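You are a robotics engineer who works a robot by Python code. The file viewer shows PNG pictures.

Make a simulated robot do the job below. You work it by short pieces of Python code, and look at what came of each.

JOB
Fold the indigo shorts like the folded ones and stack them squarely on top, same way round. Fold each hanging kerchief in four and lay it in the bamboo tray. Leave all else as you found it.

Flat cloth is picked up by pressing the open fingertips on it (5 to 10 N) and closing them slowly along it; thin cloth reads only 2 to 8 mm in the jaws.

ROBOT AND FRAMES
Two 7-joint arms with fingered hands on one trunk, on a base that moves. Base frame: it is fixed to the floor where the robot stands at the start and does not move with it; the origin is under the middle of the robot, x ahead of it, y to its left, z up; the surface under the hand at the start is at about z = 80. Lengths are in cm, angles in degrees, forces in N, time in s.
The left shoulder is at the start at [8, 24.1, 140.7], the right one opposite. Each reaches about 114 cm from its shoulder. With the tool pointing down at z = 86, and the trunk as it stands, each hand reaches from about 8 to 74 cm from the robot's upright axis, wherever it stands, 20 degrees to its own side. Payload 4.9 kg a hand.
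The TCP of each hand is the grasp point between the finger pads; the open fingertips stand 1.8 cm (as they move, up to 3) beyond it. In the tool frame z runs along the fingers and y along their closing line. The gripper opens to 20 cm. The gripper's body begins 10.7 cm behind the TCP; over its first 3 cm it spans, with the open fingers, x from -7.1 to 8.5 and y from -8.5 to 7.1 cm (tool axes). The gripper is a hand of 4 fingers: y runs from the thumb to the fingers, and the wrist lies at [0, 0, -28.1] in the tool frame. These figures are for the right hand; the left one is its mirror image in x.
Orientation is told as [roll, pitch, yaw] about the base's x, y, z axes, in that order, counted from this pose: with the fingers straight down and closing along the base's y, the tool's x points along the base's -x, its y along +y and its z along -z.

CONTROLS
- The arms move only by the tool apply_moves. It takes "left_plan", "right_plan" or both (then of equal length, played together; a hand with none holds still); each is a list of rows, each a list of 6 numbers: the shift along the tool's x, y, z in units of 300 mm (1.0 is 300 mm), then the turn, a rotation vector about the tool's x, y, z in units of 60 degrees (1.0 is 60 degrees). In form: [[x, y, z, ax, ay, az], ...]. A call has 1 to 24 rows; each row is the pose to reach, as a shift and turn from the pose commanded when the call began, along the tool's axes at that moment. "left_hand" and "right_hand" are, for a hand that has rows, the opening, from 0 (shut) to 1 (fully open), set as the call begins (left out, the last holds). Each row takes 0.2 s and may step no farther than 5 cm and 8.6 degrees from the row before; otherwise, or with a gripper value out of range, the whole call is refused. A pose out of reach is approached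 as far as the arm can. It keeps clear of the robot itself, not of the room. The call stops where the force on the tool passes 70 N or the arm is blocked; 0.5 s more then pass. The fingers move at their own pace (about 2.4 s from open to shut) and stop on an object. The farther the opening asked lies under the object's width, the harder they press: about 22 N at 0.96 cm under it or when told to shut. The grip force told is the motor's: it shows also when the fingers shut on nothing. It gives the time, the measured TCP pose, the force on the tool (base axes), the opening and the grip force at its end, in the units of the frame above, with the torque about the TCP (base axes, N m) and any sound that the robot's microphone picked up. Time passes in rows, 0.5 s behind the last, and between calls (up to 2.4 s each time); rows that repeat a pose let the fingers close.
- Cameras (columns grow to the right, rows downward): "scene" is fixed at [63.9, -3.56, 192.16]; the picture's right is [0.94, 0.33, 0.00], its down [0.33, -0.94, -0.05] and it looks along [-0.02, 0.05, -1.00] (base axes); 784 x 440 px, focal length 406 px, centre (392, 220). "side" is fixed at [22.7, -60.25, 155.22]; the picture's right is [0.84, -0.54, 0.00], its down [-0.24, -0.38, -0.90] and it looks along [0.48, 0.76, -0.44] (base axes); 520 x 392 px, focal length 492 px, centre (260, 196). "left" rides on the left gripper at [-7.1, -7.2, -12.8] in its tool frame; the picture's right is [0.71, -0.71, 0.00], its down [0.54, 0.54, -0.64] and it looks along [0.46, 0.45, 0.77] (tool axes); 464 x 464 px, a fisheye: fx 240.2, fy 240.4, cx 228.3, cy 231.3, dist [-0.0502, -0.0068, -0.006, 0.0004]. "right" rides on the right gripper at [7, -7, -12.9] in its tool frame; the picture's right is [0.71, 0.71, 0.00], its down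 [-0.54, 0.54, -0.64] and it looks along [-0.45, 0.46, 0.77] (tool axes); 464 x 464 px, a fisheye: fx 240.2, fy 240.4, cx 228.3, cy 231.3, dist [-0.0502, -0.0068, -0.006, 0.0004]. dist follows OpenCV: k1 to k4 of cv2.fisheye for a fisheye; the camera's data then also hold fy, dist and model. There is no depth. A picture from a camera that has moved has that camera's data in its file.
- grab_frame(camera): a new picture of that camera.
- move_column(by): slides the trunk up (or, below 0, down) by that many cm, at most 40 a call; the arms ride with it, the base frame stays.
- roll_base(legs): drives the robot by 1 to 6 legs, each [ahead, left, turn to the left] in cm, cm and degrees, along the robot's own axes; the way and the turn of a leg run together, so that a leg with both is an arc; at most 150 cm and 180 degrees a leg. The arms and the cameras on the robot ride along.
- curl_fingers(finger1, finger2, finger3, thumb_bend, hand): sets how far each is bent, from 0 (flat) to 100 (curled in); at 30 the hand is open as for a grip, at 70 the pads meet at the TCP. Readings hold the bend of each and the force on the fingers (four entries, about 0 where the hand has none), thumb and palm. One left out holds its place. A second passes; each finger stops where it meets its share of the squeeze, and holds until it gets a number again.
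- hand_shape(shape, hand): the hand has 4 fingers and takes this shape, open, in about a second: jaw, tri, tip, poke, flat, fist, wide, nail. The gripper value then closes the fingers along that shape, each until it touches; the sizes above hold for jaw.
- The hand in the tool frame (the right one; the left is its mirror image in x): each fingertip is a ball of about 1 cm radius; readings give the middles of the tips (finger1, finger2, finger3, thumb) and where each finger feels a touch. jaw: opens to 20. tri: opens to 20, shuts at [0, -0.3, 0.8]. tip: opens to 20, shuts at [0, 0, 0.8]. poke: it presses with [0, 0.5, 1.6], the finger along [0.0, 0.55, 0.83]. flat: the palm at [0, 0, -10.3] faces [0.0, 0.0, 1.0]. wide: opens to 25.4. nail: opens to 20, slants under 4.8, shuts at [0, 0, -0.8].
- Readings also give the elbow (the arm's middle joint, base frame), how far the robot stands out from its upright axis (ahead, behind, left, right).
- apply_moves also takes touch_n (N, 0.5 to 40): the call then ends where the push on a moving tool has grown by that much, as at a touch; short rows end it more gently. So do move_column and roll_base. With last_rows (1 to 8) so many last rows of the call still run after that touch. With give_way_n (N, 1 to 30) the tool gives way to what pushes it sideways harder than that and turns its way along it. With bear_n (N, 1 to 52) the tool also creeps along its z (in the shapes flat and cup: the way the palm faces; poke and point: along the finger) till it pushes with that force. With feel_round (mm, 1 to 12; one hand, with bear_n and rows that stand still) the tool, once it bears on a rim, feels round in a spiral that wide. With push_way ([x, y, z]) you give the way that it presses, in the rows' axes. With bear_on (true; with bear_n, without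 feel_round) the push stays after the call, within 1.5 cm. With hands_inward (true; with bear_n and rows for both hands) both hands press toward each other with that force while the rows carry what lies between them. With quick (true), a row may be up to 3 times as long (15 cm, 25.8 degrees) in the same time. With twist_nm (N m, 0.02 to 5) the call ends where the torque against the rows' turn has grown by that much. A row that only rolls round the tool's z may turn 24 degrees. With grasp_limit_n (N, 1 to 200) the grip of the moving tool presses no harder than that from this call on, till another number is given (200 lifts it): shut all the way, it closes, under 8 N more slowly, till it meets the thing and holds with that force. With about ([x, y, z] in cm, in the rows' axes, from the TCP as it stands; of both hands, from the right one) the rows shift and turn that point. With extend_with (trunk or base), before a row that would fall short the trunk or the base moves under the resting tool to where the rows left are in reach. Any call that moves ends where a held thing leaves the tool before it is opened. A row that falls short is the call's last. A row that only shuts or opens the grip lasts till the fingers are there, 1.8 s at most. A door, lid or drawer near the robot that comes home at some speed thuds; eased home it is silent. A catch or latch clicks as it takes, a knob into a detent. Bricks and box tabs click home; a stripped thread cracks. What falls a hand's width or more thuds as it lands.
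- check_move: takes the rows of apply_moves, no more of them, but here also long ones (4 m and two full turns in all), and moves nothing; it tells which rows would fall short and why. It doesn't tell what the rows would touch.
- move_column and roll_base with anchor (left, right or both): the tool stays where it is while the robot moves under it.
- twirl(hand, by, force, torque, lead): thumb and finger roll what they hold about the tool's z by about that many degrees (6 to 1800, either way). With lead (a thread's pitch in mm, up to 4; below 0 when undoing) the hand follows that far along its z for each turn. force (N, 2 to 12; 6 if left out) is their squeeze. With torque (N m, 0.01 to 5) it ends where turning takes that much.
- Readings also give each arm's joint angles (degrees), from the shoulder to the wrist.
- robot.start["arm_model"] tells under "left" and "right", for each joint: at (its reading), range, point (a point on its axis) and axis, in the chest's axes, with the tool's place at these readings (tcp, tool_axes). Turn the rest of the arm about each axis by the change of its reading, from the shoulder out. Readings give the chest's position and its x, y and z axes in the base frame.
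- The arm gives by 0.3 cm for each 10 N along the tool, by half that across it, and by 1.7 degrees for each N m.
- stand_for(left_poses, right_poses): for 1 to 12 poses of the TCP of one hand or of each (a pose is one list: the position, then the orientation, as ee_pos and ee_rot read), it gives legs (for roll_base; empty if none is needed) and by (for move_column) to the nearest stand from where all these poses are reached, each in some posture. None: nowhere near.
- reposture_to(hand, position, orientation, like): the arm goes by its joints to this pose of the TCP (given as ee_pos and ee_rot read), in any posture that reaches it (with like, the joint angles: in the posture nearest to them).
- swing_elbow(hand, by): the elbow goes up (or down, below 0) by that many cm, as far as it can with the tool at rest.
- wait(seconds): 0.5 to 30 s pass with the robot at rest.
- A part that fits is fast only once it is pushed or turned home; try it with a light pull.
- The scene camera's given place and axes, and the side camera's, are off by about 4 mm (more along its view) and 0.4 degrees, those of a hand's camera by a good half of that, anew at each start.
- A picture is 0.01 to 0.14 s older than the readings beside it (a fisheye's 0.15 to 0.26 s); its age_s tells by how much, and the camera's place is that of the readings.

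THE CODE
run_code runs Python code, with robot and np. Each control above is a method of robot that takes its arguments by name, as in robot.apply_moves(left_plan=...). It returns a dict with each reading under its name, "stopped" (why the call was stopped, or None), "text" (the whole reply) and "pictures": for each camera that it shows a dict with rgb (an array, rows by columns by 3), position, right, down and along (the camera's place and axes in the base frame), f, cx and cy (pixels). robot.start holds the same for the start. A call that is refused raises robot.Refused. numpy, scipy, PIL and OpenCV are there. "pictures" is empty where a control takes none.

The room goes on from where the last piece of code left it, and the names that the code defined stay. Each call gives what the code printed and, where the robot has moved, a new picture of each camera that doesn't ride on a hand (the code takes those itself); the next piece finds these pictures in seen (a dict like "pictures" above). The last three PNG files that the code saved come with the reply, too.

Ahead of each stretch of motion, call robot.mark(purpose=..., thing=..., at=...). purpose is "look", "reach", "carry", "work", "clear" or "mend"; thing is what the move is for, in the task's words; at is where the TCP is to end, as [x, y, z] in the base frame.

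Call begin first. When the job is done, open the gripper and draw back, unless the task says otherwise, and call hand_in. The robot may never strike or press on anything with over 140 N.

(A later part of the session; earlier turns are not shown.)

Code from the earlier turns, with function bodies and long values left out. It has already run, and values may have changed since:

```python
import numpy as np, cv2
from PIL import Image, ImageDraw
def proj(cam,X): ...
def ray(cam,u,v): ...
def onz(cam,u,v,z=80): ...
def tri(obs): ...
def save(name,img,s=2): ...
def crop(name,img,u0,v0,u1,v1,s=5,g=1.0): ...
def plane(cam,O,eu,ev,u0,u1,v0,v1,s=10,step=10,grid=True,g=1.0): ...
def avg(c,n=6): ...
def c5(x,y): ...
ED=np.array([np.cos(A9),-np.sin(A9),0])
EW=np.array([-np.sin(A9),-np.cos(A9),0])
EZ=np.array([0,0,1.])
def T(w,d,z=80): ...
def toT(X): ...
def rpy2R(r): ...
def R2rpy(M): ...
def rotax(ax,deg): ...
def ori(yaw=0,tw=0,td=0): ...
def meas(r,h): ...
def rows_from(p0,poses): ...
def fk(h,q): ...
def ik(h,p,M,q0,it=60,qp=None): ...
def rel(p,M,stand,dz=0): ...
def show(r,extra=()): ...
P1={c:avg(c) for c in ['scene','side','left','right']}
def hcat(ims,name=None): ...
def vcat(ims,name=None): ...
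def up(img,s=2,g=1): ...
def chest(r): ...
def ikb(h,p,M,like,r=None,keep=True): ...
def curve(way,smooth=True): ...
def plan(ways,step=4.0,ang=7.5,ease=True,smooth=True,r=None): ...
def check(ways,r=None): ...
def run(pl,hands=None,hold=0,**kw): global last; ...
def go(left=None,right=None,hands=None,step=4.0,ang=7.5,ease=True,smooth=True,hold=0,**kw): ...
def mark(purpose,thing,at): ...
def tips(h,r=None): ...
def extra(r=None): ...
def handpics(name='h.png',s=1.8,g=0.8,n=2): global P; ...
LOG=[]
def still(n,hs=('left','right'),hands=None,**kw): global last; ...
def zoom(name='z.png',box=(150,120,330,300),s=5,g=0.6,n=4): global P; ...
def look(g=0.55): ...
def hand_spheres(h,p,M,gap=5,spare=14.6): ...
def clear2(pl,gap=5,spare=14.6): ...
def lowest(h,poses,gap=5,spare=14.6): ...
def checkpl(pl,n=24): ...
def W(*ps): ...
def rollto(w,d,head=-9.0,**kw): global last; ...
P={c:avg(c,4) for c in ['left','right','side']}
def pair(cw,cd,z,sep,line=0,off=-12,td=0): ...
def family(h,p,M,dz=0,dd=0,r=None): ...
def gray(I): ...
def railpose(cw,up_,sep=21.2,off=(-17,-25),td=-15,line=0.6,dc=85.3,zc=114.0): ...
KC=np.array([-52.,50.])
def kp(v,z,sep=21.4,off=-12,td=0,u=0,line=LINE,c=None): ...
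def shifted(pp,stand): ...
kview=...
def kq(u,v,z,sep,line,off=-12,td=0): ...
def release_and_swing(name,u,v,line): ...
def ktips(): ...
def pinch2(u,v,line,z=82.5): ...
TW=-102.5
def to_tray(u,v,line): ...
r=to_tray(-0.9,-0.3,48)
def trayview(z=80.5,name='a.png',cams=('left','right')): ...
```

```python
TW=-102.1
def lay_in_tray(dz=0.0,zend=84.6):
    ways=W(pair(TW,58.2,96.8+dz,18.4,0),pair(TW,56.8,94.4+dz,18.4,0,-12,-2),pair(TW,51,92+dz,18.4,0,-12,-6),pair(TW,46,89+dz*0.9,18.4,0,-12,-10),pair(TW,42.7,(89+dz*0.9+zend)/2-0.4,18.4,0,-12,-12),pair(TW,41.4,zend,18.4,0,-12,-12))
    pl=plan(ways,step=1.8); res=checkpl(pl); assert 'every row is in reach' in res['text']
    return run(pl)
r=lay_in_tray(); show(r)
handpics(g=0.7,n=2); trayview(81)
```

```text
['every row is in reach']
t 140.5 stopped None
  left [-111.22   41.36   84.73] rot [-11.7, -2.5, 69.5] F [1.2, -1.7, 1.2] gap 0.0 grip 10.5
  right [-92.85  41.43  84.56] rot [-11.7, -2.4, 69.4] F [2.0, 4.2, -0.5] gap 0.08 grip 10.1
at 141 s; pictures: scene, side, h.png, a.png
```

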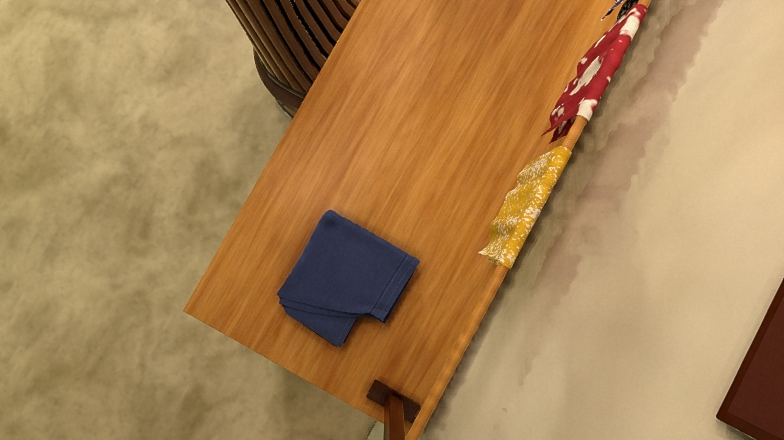

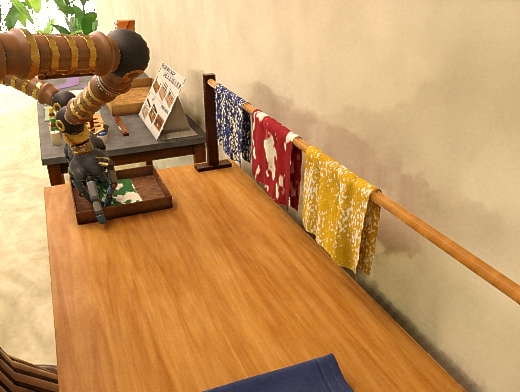

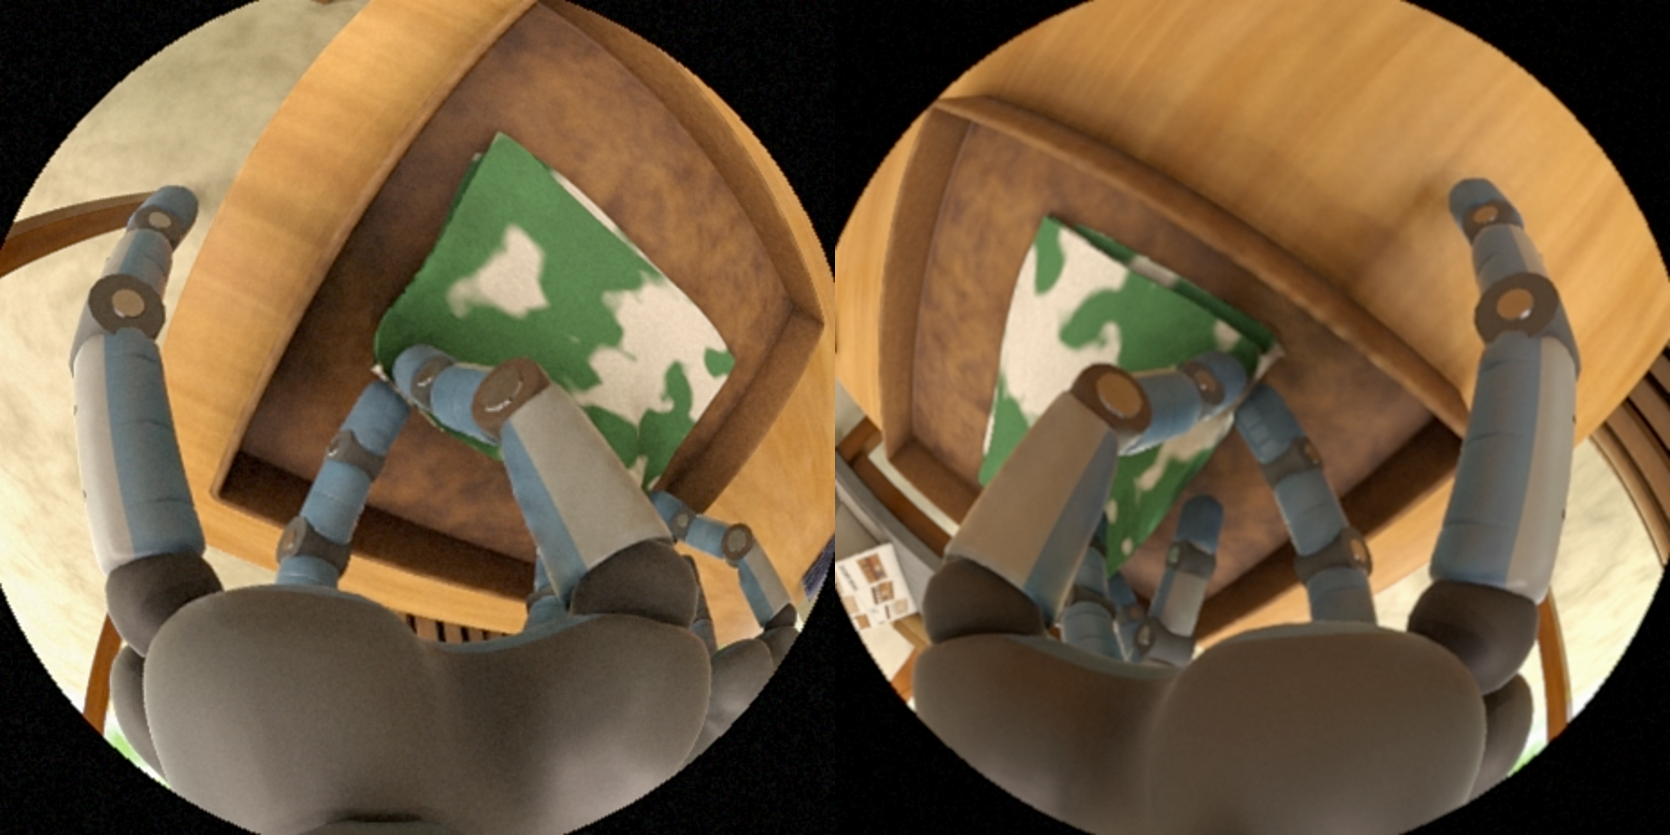

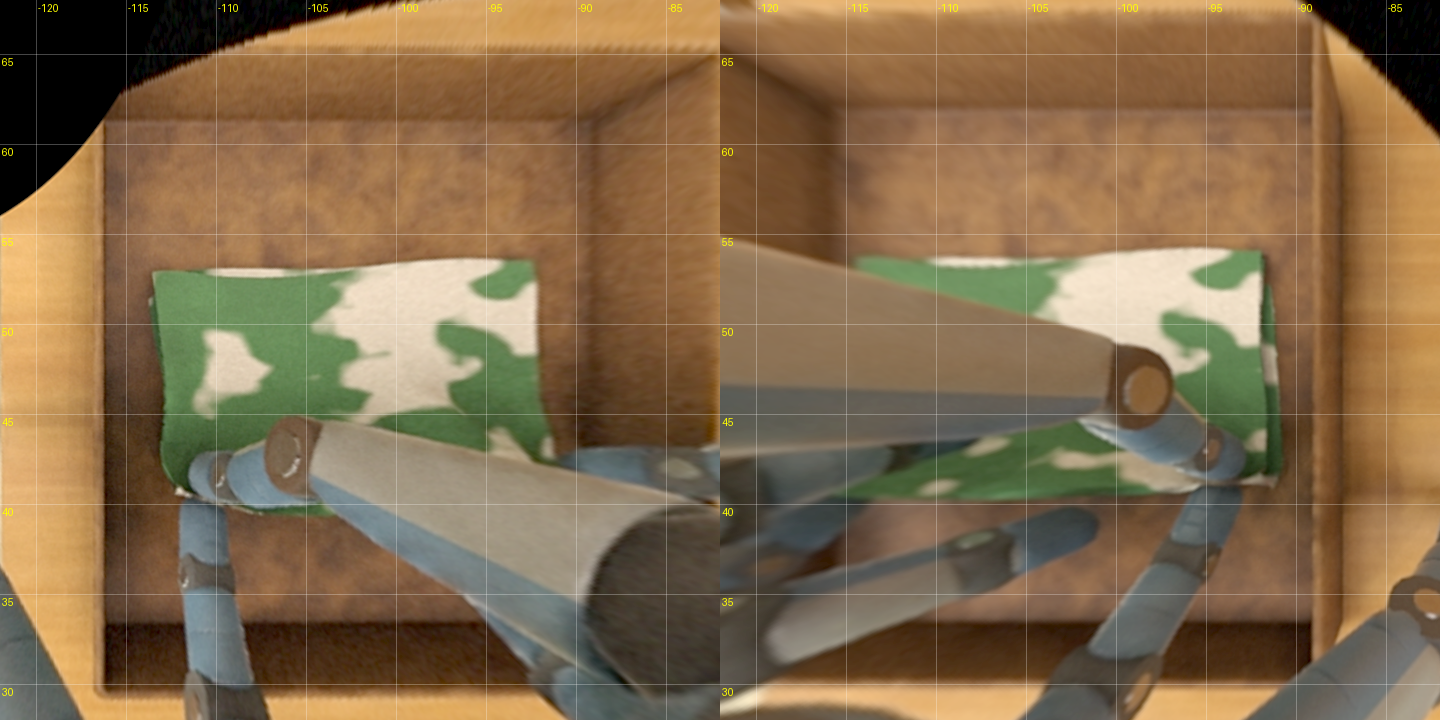

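```python
def leave_tray(name,zend=84.6,cw=-99):
    mark('clear',name,T(cw+10,50,100))
    go(**W(pair(TW,41.1,zend+0.3,18.4,0,-12,-12)),hands=dict(left=0.13,right=0.13),hold=1)
    ways=W(pair(TW,41,zend+4,18.4,0,-12,-9),pair(TW+0.5,43,95,19,0,-13,-6),pair(cw,50,103,20,0,-15,-6))
    pl=plan(ways); res=checkpl(pl); assert 'every row is in reach' in res['text']
    return run(pl)
r=leave_tray('green kerchief'); show(r)
handpics(g=0.7,n=2); trayview(81)
vcat([plane(P1['left'],[0,0,115],EW,ED,-120,-60,75,95,s=22,step=5,g=0.7),plane(avg('side',3),T(0,85.3,0),EW,EZ,-120,-60,90,120,s=22,step=5,g=0.7)],'b.png')
```

```text
['every row is in reach']
t 143.8 stopped None
  left [-108.98   49.99  103.06] rot [-5.7, -1.3, 65.8] F [2.9, -1.4, 1.0] gap 2.81 grip 0.1
  right [-89.02  49.83 103.1 ] rot [-5.9, -1.4, 66.1] F [1.0, 4.2, -1.6] gap 2.57 grip 0.0
at 144 s; pictures: scene, side, h.png, a.png, b.png
```

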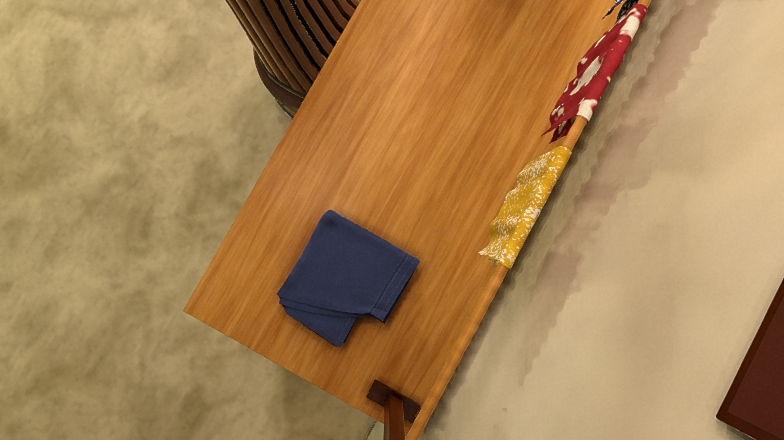

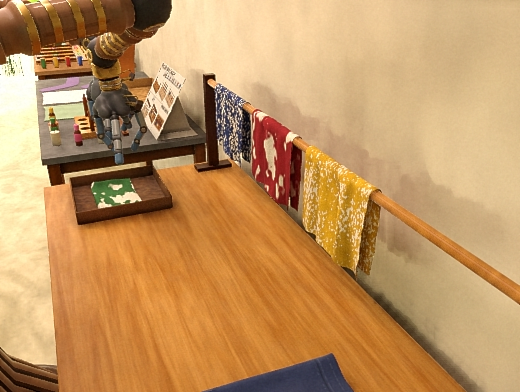

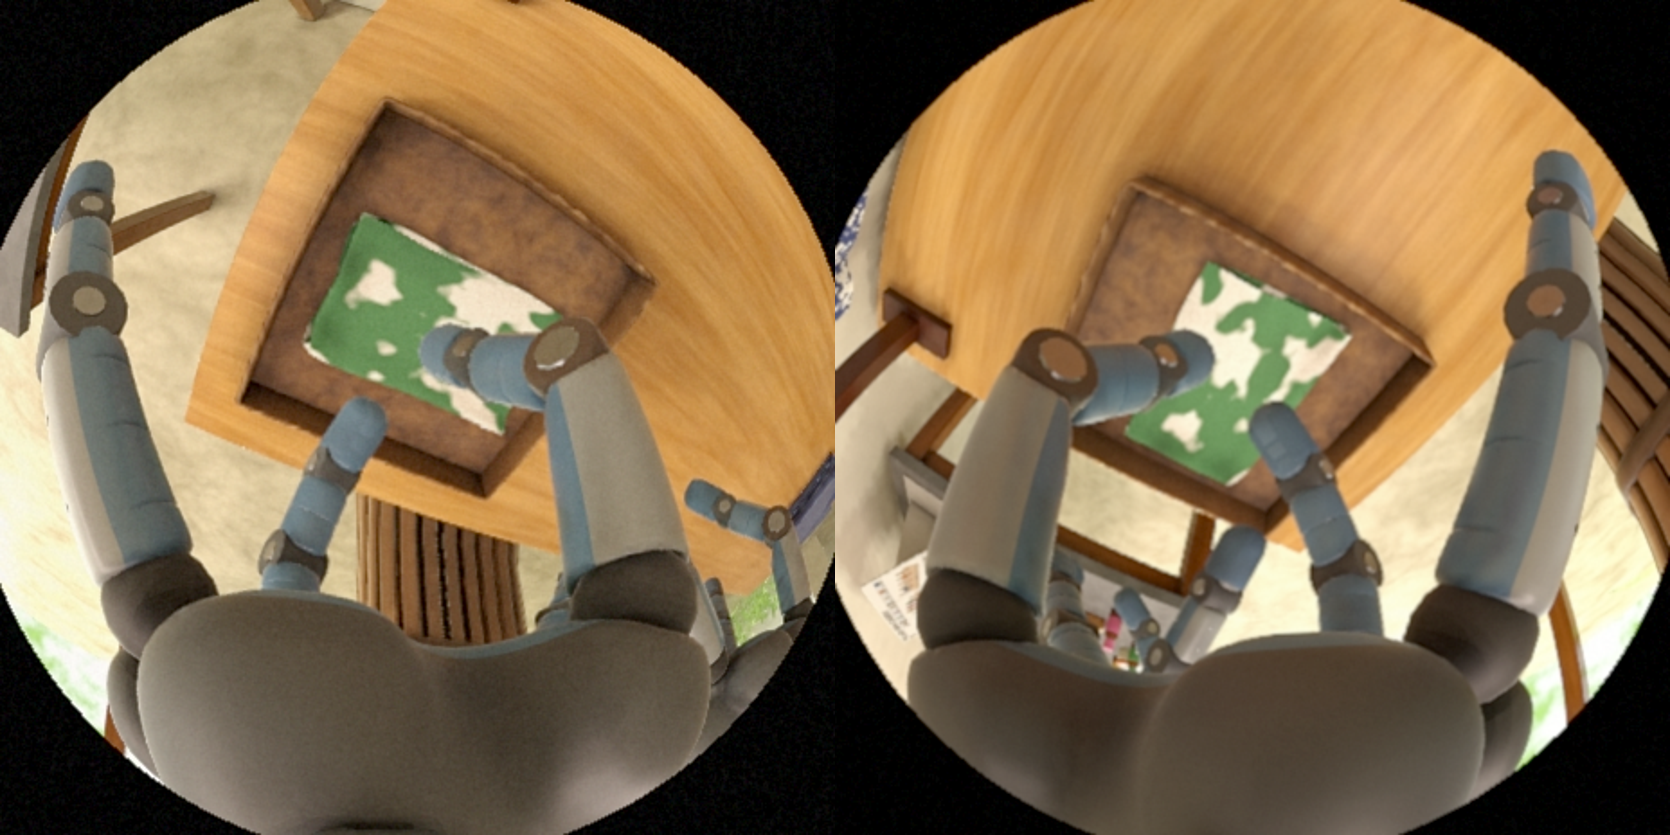

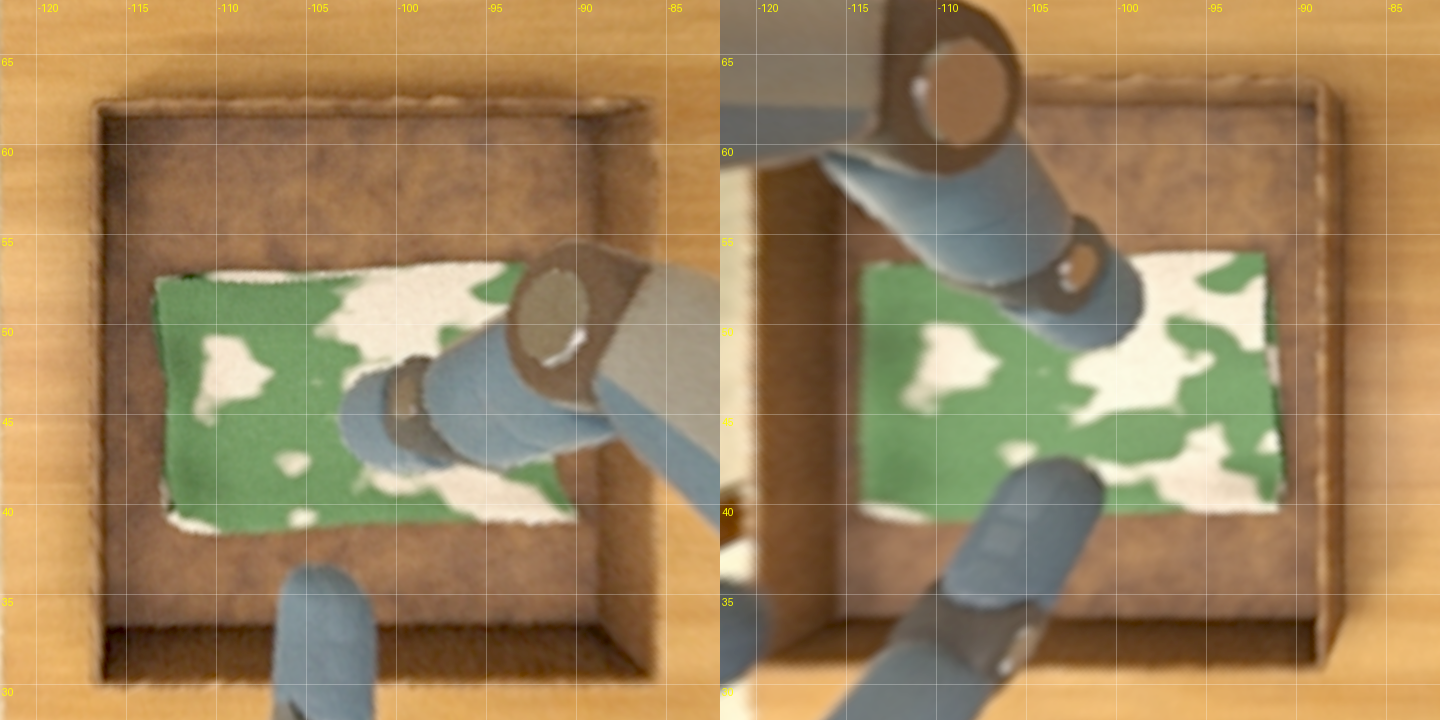

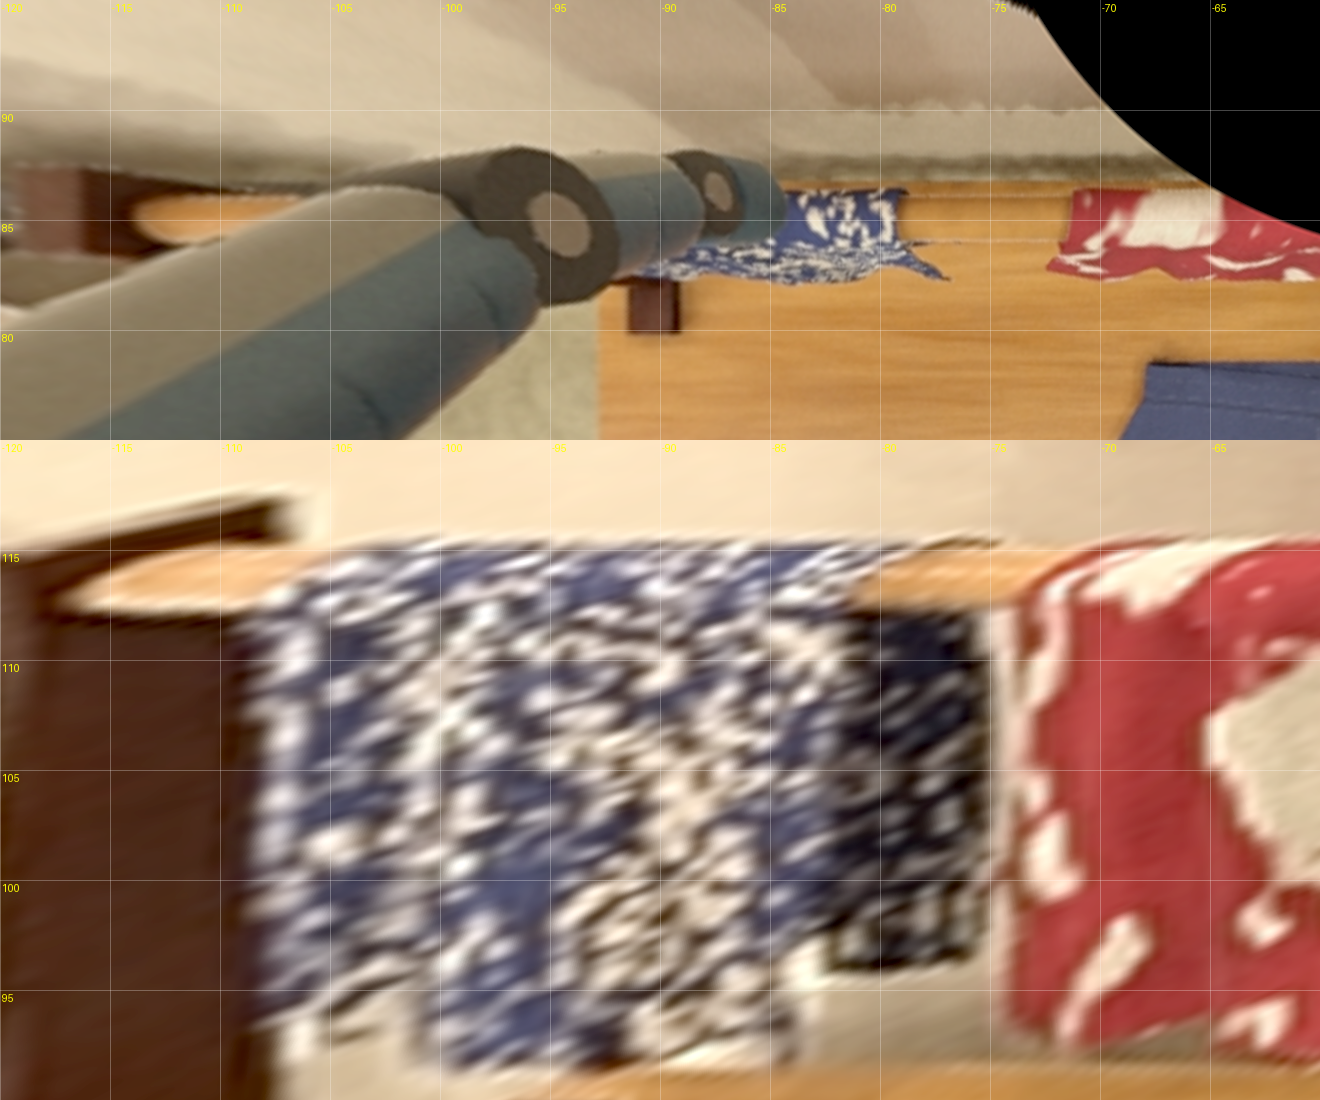

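```python
def approach_rail(name,cw,off,via):
    ways=W(*via,pair(cw,83.7,120,21.2,0,off,-15))
    rest=W(railpose(cw,1.3,off=off,line=0.3),pair(cw,83.6,123,21.3,0,-14,-15),pair(cw+0.5,82.5,130,21.5,0,-13,-15),pair(cw+2,78,136,21.5,-2,-12,-14))
    res=checkpl(plan({h:ways[h]+rest[h] for h in ways})); assert 'every row is in reach' in res['text']
    pl=plan(ways); print(clear2(pl,5).min())
    mark('reach',name,rest['right'][0][0])
    r=run(pl,hands=dict(left=0.25,right=0.25)); show(r)
    handpics(g=0.7,n=2)
    hcat([plane(P[c],[0,0,z],EW,ED,cw-25,cw+25,76,94,s=16,step=5,g=0.7) for c,z in (('left',114.0),('right',114.0))]).save('t1.png')
    hcat([plane(P[c],[0,0,z],EW,ED,cw-25,cw+25,76,94,s=16,step=5,g=0.7) for c,z in (('left',115.2),('right',115.2))]).save('t2.png')
    vcat([Image.open('t1.png'),Image.open('t2.png')],'a.png')
    print([toT(P[c]['position']) for c in ('left','right')])
    return r
r=approach_rail('blue kerchief',-92.05,(-25,-17),[pair(-95.5,61,112.5,20.8,0,(-20,-16),-10),pair(-92.7,74,119.7,21.2,0,(-24,-17),-14)])
```

```text
['every row is in reach']
2.5
t 147.4 stopped None
  left [-102.58   83.72  120.03] rot [-13.7, -6.4, 56.8] F [1.9, -0.1, 3.0] gap 5.15 grip 0.1
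  right [-81.26  83.6  120.15] rot [-14.5, -4.4, 64.6] F [1.4, 3.0, -1.3] gap 4.97 grip 0.0
[array([-105.88,   89.67,  134.97]), array([-71.89,  84.73, 133.27])]
at 147 s; pictures: scene, side, t1.png, t2.png, a.png
```

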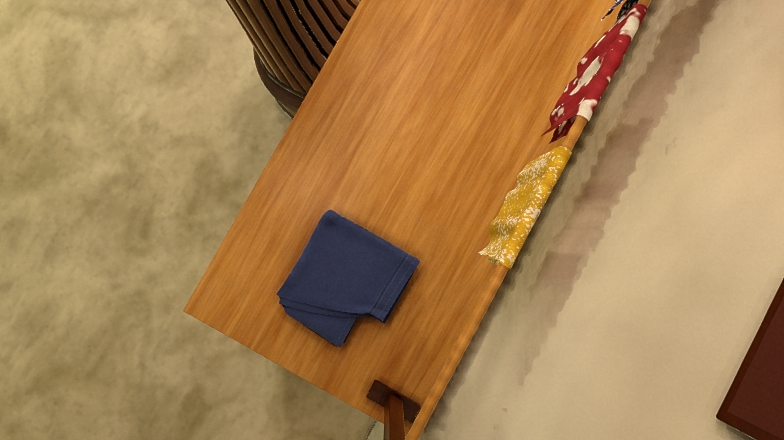

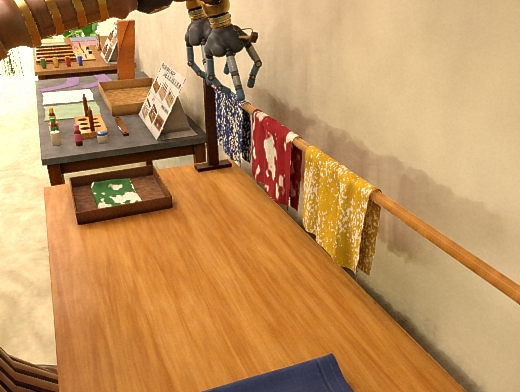

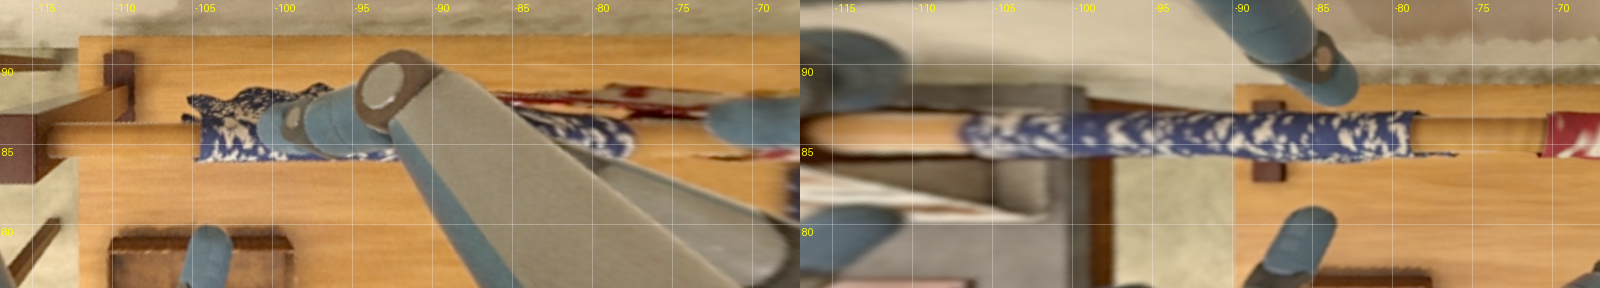

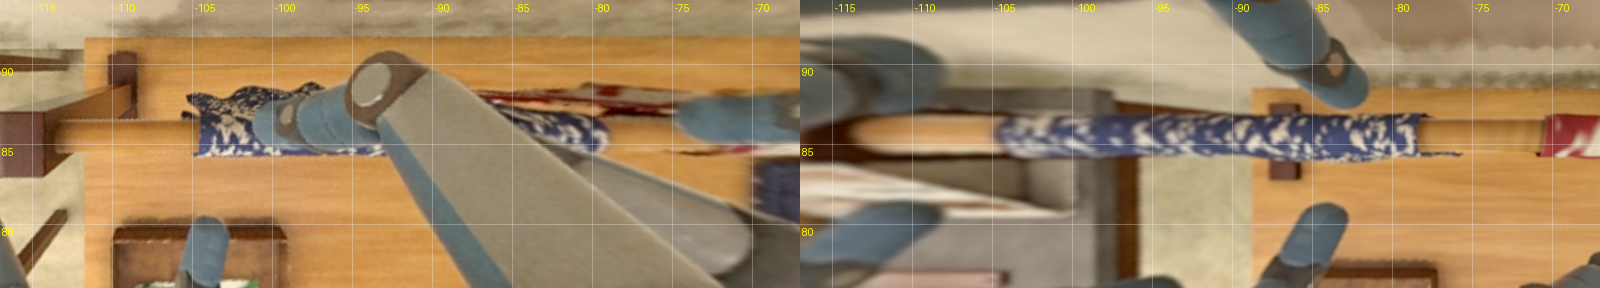

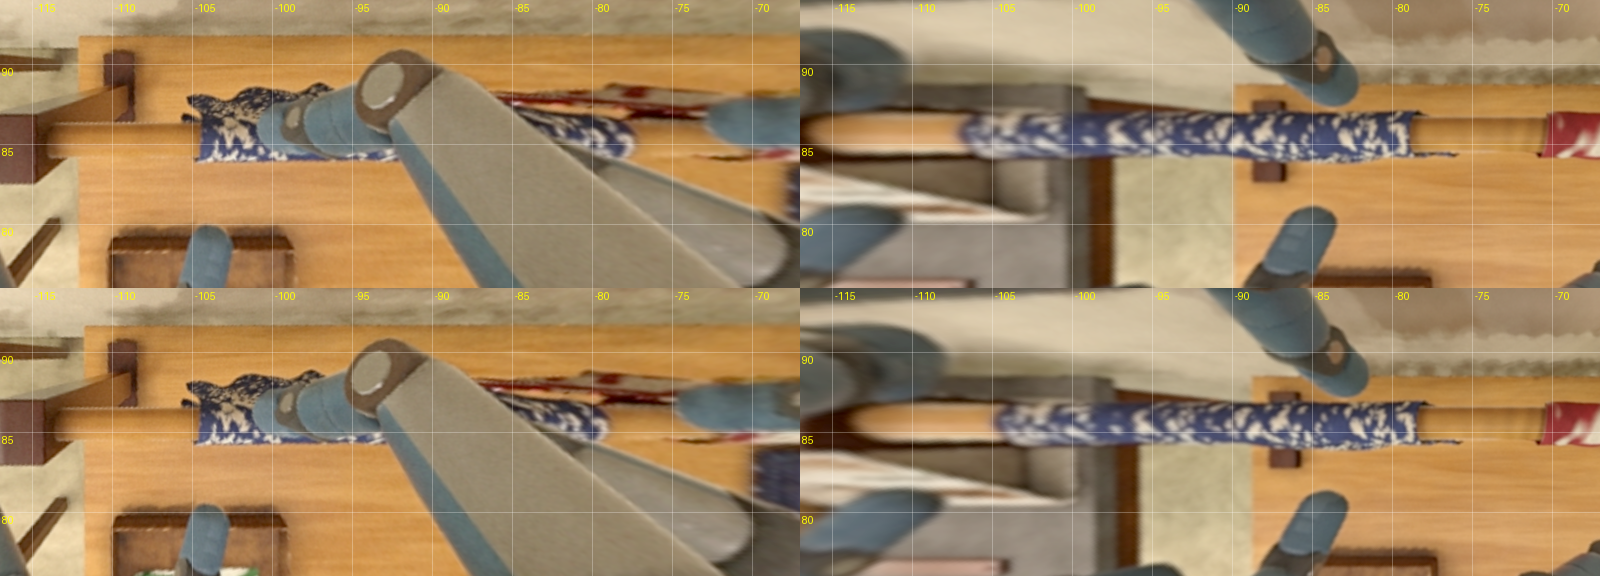

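```python
def pinch_rail(name,cw,off):
    rp=lambda u: railpose(cw,u,off=off,line=0.6,dc=85.33)
    r=go(**W(rp(4.0),rp(1.45)),step=2.0); show(r)
    mark('work',name,rp(3.4)['right'][0])
    r=still(5,hands=dict(left=0,right=0),grasp_limit_n=9); show(r,['fingertips'])
    r=go(**W(rp(3.4)),step=0.2,ease=False,hands=dict(left=0,right=0),grasp_limit_n=9); show(r,['fingertips'])
    mark('carry',name,kp(-10.3,83)['right'][0])
    r=go(**W(rp(3.7),pair(cw,83.6,122,21.4,0.6,(min(off[0]+5,-15),min(off[1]+5,-15)),-15)),step=1.2,hands=dict(left=0,right=0),grasp_limit_n=12); show(r)
    zoom(box=(110,80,370,340),s=3.1,g=0.7,n=1)
    return r
r=pinch_rail('blue kerchief',-91.6,(-25,-17))
```

```text
t 149.3 stopped None
  left [-102.19   84.81  115.41] rot [-13.7, -6.3, 57.3] F [1.1, -1.6, 1.0] gap 5.15 grip 0.1
  right [-81.03  85.1  115.37] rot [-14.6, -4.6, 65.1] F [1.2, 3.2, -1.6] gap 4.97 grip 0.0
t 151.8 stopped None
  left [-102.18   84.79  115.69] rot [-13.9, -6.3, 57.5] F [1.9, -2.0, 6.1] gap 1.53 grip 5.0
       fingertips [[-12.91, -0.02, -0.05], [0.25, 1.74, 0.84], [12.89, -0.03, -0.13], [0.03, -1.99, 0.89]]
  right [-81.04  85.01 115.49] rot [-14.5, -4.6, 65.2] F [-0.9, 5.2, 0.2] gap 1.66 grip 8.7
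       fingertips [[12.82, -0.01, 0.1], [0.03, 2.14, 0.97], [-12.62, 0.03, 0.26], [-0.03, -1.85, 0.81]]
t 154.3 stopped None
  left [-102.22   84.35  117.05] rot [-13.7, -6.3, 57.3] F [1.1, -1.0, 1.3] gap 1.38 grip 4.5
       fingertips [[-12.62, 0.04, 0.05], [0.03, 0.9, 0.59], [12.75, 0.02, 0.02], [0.04, -1.28, 0.55]]
  right [-80.98  84.63 117.23] rot [-14.4, -4.4, 65.1] F [0.5, 3.5, -1.7] gap 1.01 grip 4.8
       fingertips [[12.9, 0.03, 0.03], [0.06, 1.02, 0.52], [-12.62, -0.03, 0.16], [0.1, -1.21, 0.67]]
t 156.0 stopped None
  left [-102.33   83.48  121.99] rot [-13.7, -5.2, 62.1] F [1.7, -1.5, 1.0] gap 1.22 grip 5.4
  right [-80.89  83.73 121.99] rot [-14.4, -3.6, 66.7] F [1.0, 4.9, -1.4] gap 1.09 grip 5.6
at 156 s; pictures: scene, side, z.png
```

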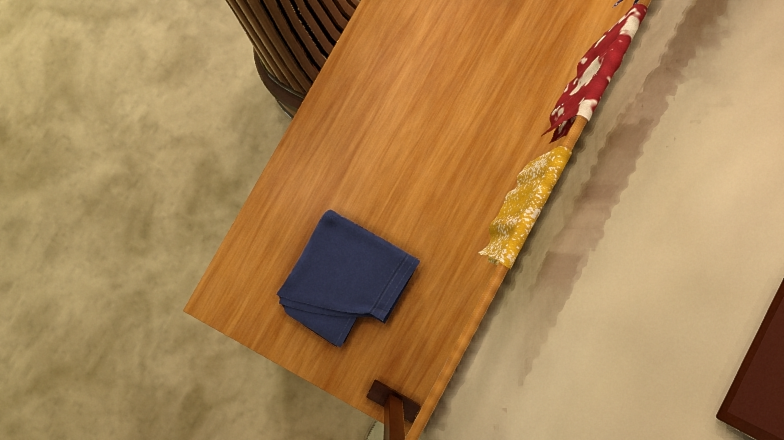

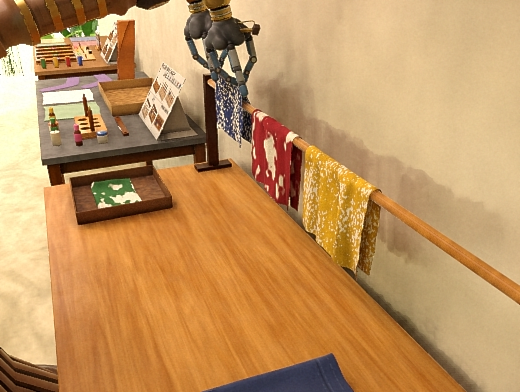

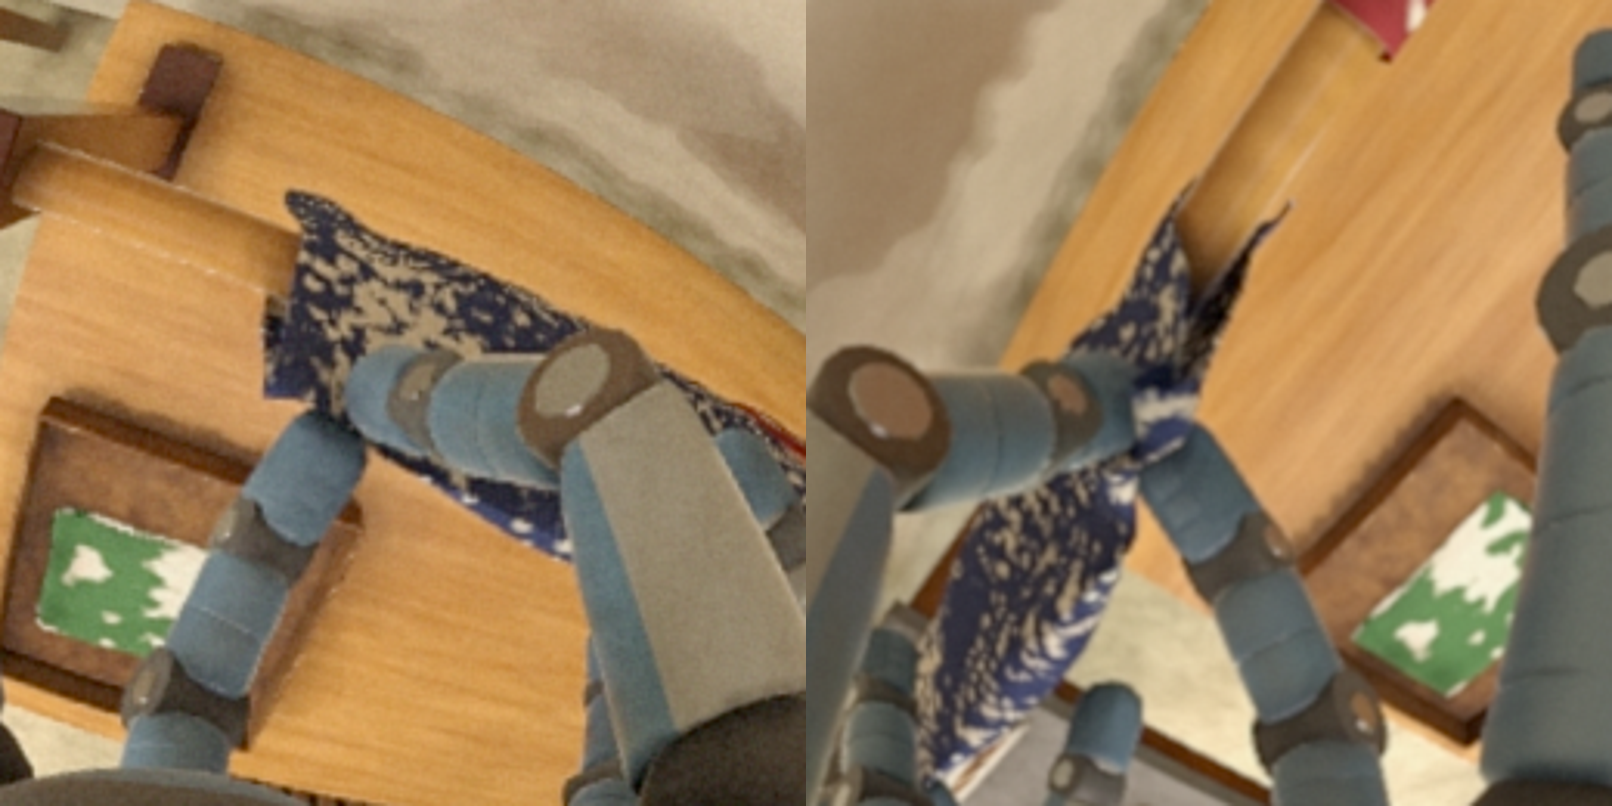

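```python
def off_rail(cw):
    e=KC+14*np.array([0.7071,0.7071])
    ways=W(pair(cw+0.3,82.5,130,21.5,0,-13,-15),pair(cw+(e[0]-cw)*0.05,78,136,21.5,-2,-12,-14),pair(cw+(e[0]-cw)*0.4,67,130,21.5,-16,-12,-8),pair(cw+(e[0]-cw)*0.85,61,118,21.5,-38,-12,-2),kp(14,108,21.6))
    pl=plan(ways,step=3.6); res=checkpl(pl); assert 'every row is in reach' in res['text']
    r=run(pl); show(r)
    P['side']=avg('side',1); crop('a.png',P['side']['rgb'],120,130,300,330,5,g=0.7)
    zoom(box=(110,80,370,340),s=3.1,g=0.7,n=1)
    return r
r=off_rail(-91.6)
```

```text
['every row is in reach']
t 162.3 stopped None
  left [-49.56  67.55 108.13] rot [-0.4, -0.1, 24.1] F [1.0, -0.6, 0.1] gap 0.52 grip 5.2
  right [-34.35  52.4  107.87] rot [0.2, -0.2, 24.2] F [-0.6, 1.9, 0.2] gap 0.68 grip 5.5
at 163 s; pictures: scene, side, a.png, z.png
```

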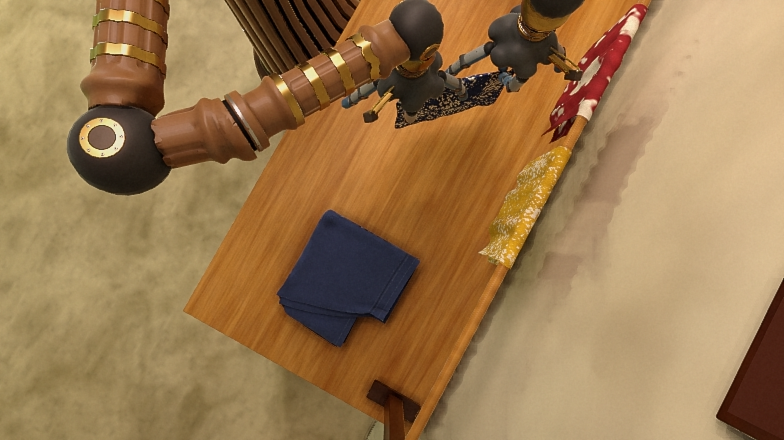

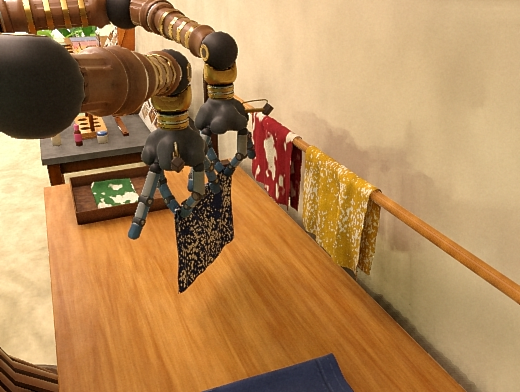

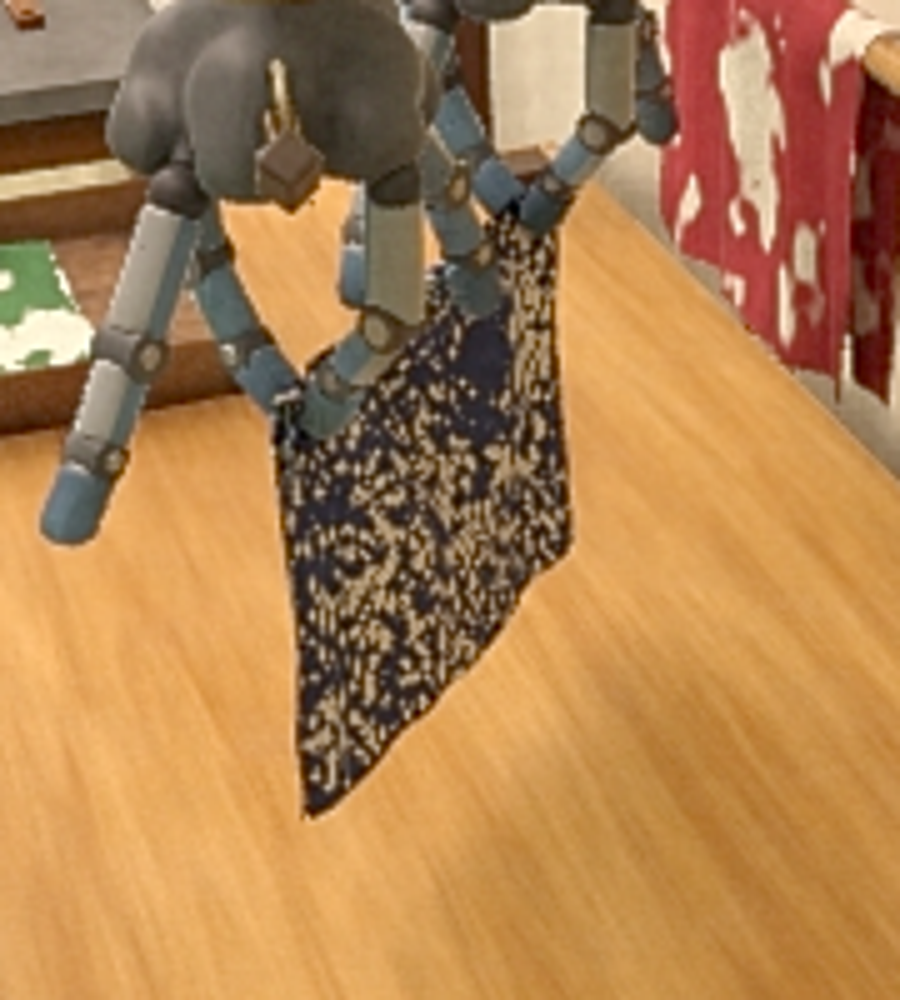

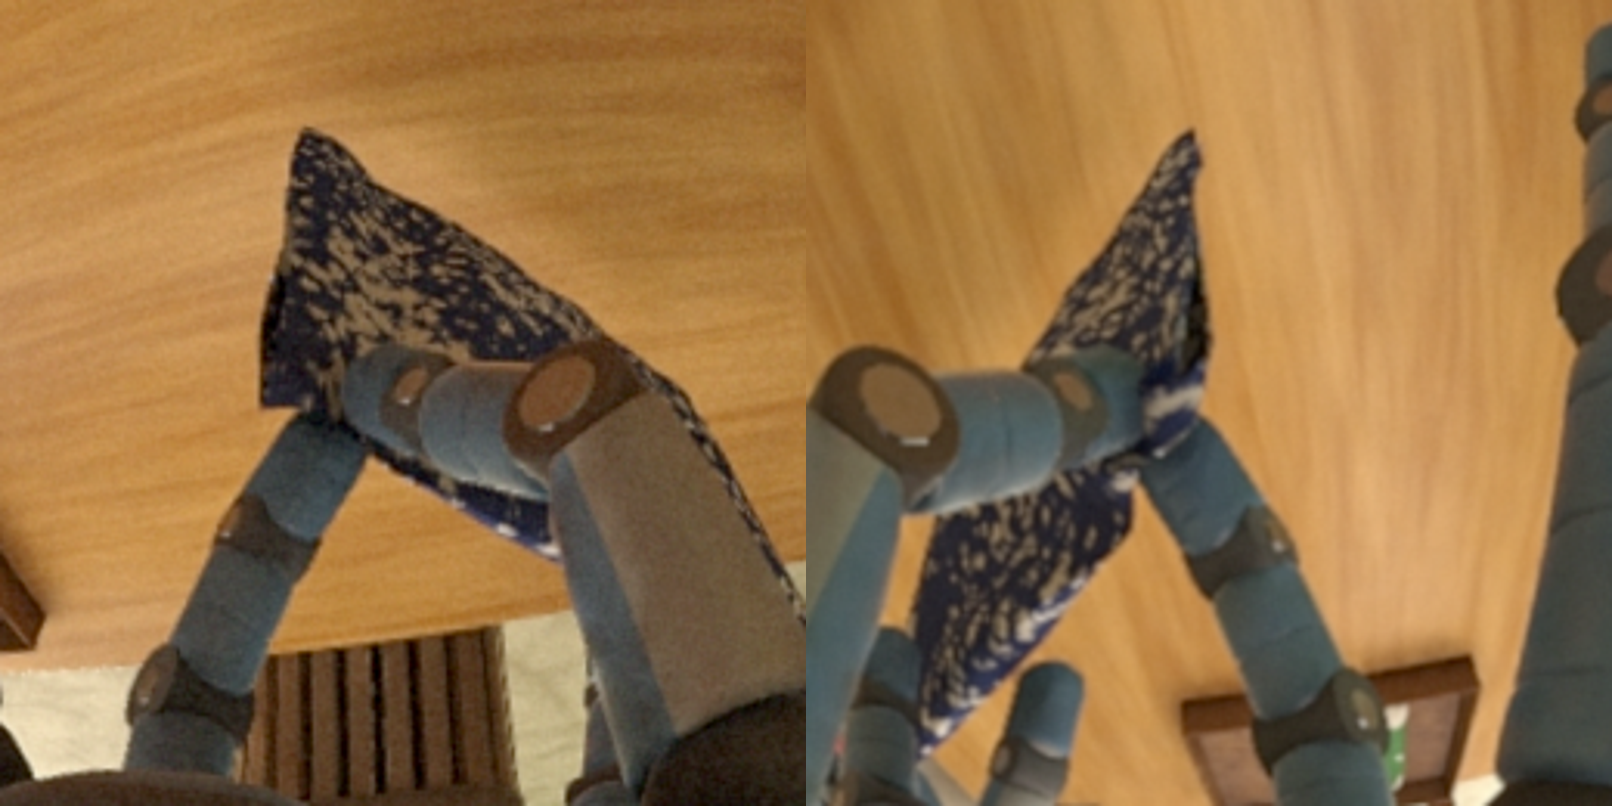

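```python
def lay_table(name):
    mark('work',name,kp(-10.3,83)['right'][0])
    lay=[kp(14,105,21.6,td=-2),kp(12.3,102,21.6,td=-5),kp(8.5,98,21.6,td=-9),kp(0,92,21.6,td=-15),kp(-7,87,21.6,td=-22),kp(-10.3,83.1,21.6,td=-25)]
    pl=plan(W(*lay),step=2.4); res=checkpl(pl); assert 'every row is in reach' in res['text']
    r=run(pl); show(r); handpics(g=0.7,n=2); kview(); return r
r=lay_table('blue kerchief')
```

```text
['every row is in reach']
t 167.2 stopped None
  left [-67.05  50.29  83.24] rot [-24.3, -4.9, 24.9] F [2.4, -1.1, 0.4] gap 0.52 grip 5.2
  right [-51.66  35.06  83.04] rot [-24.7, -5.0, 25.3] F [-0.4, 1.7, 0.7] gap 0.42 grip 5.8
at 167 s; pictures: scene, side, h.png, a.png
```

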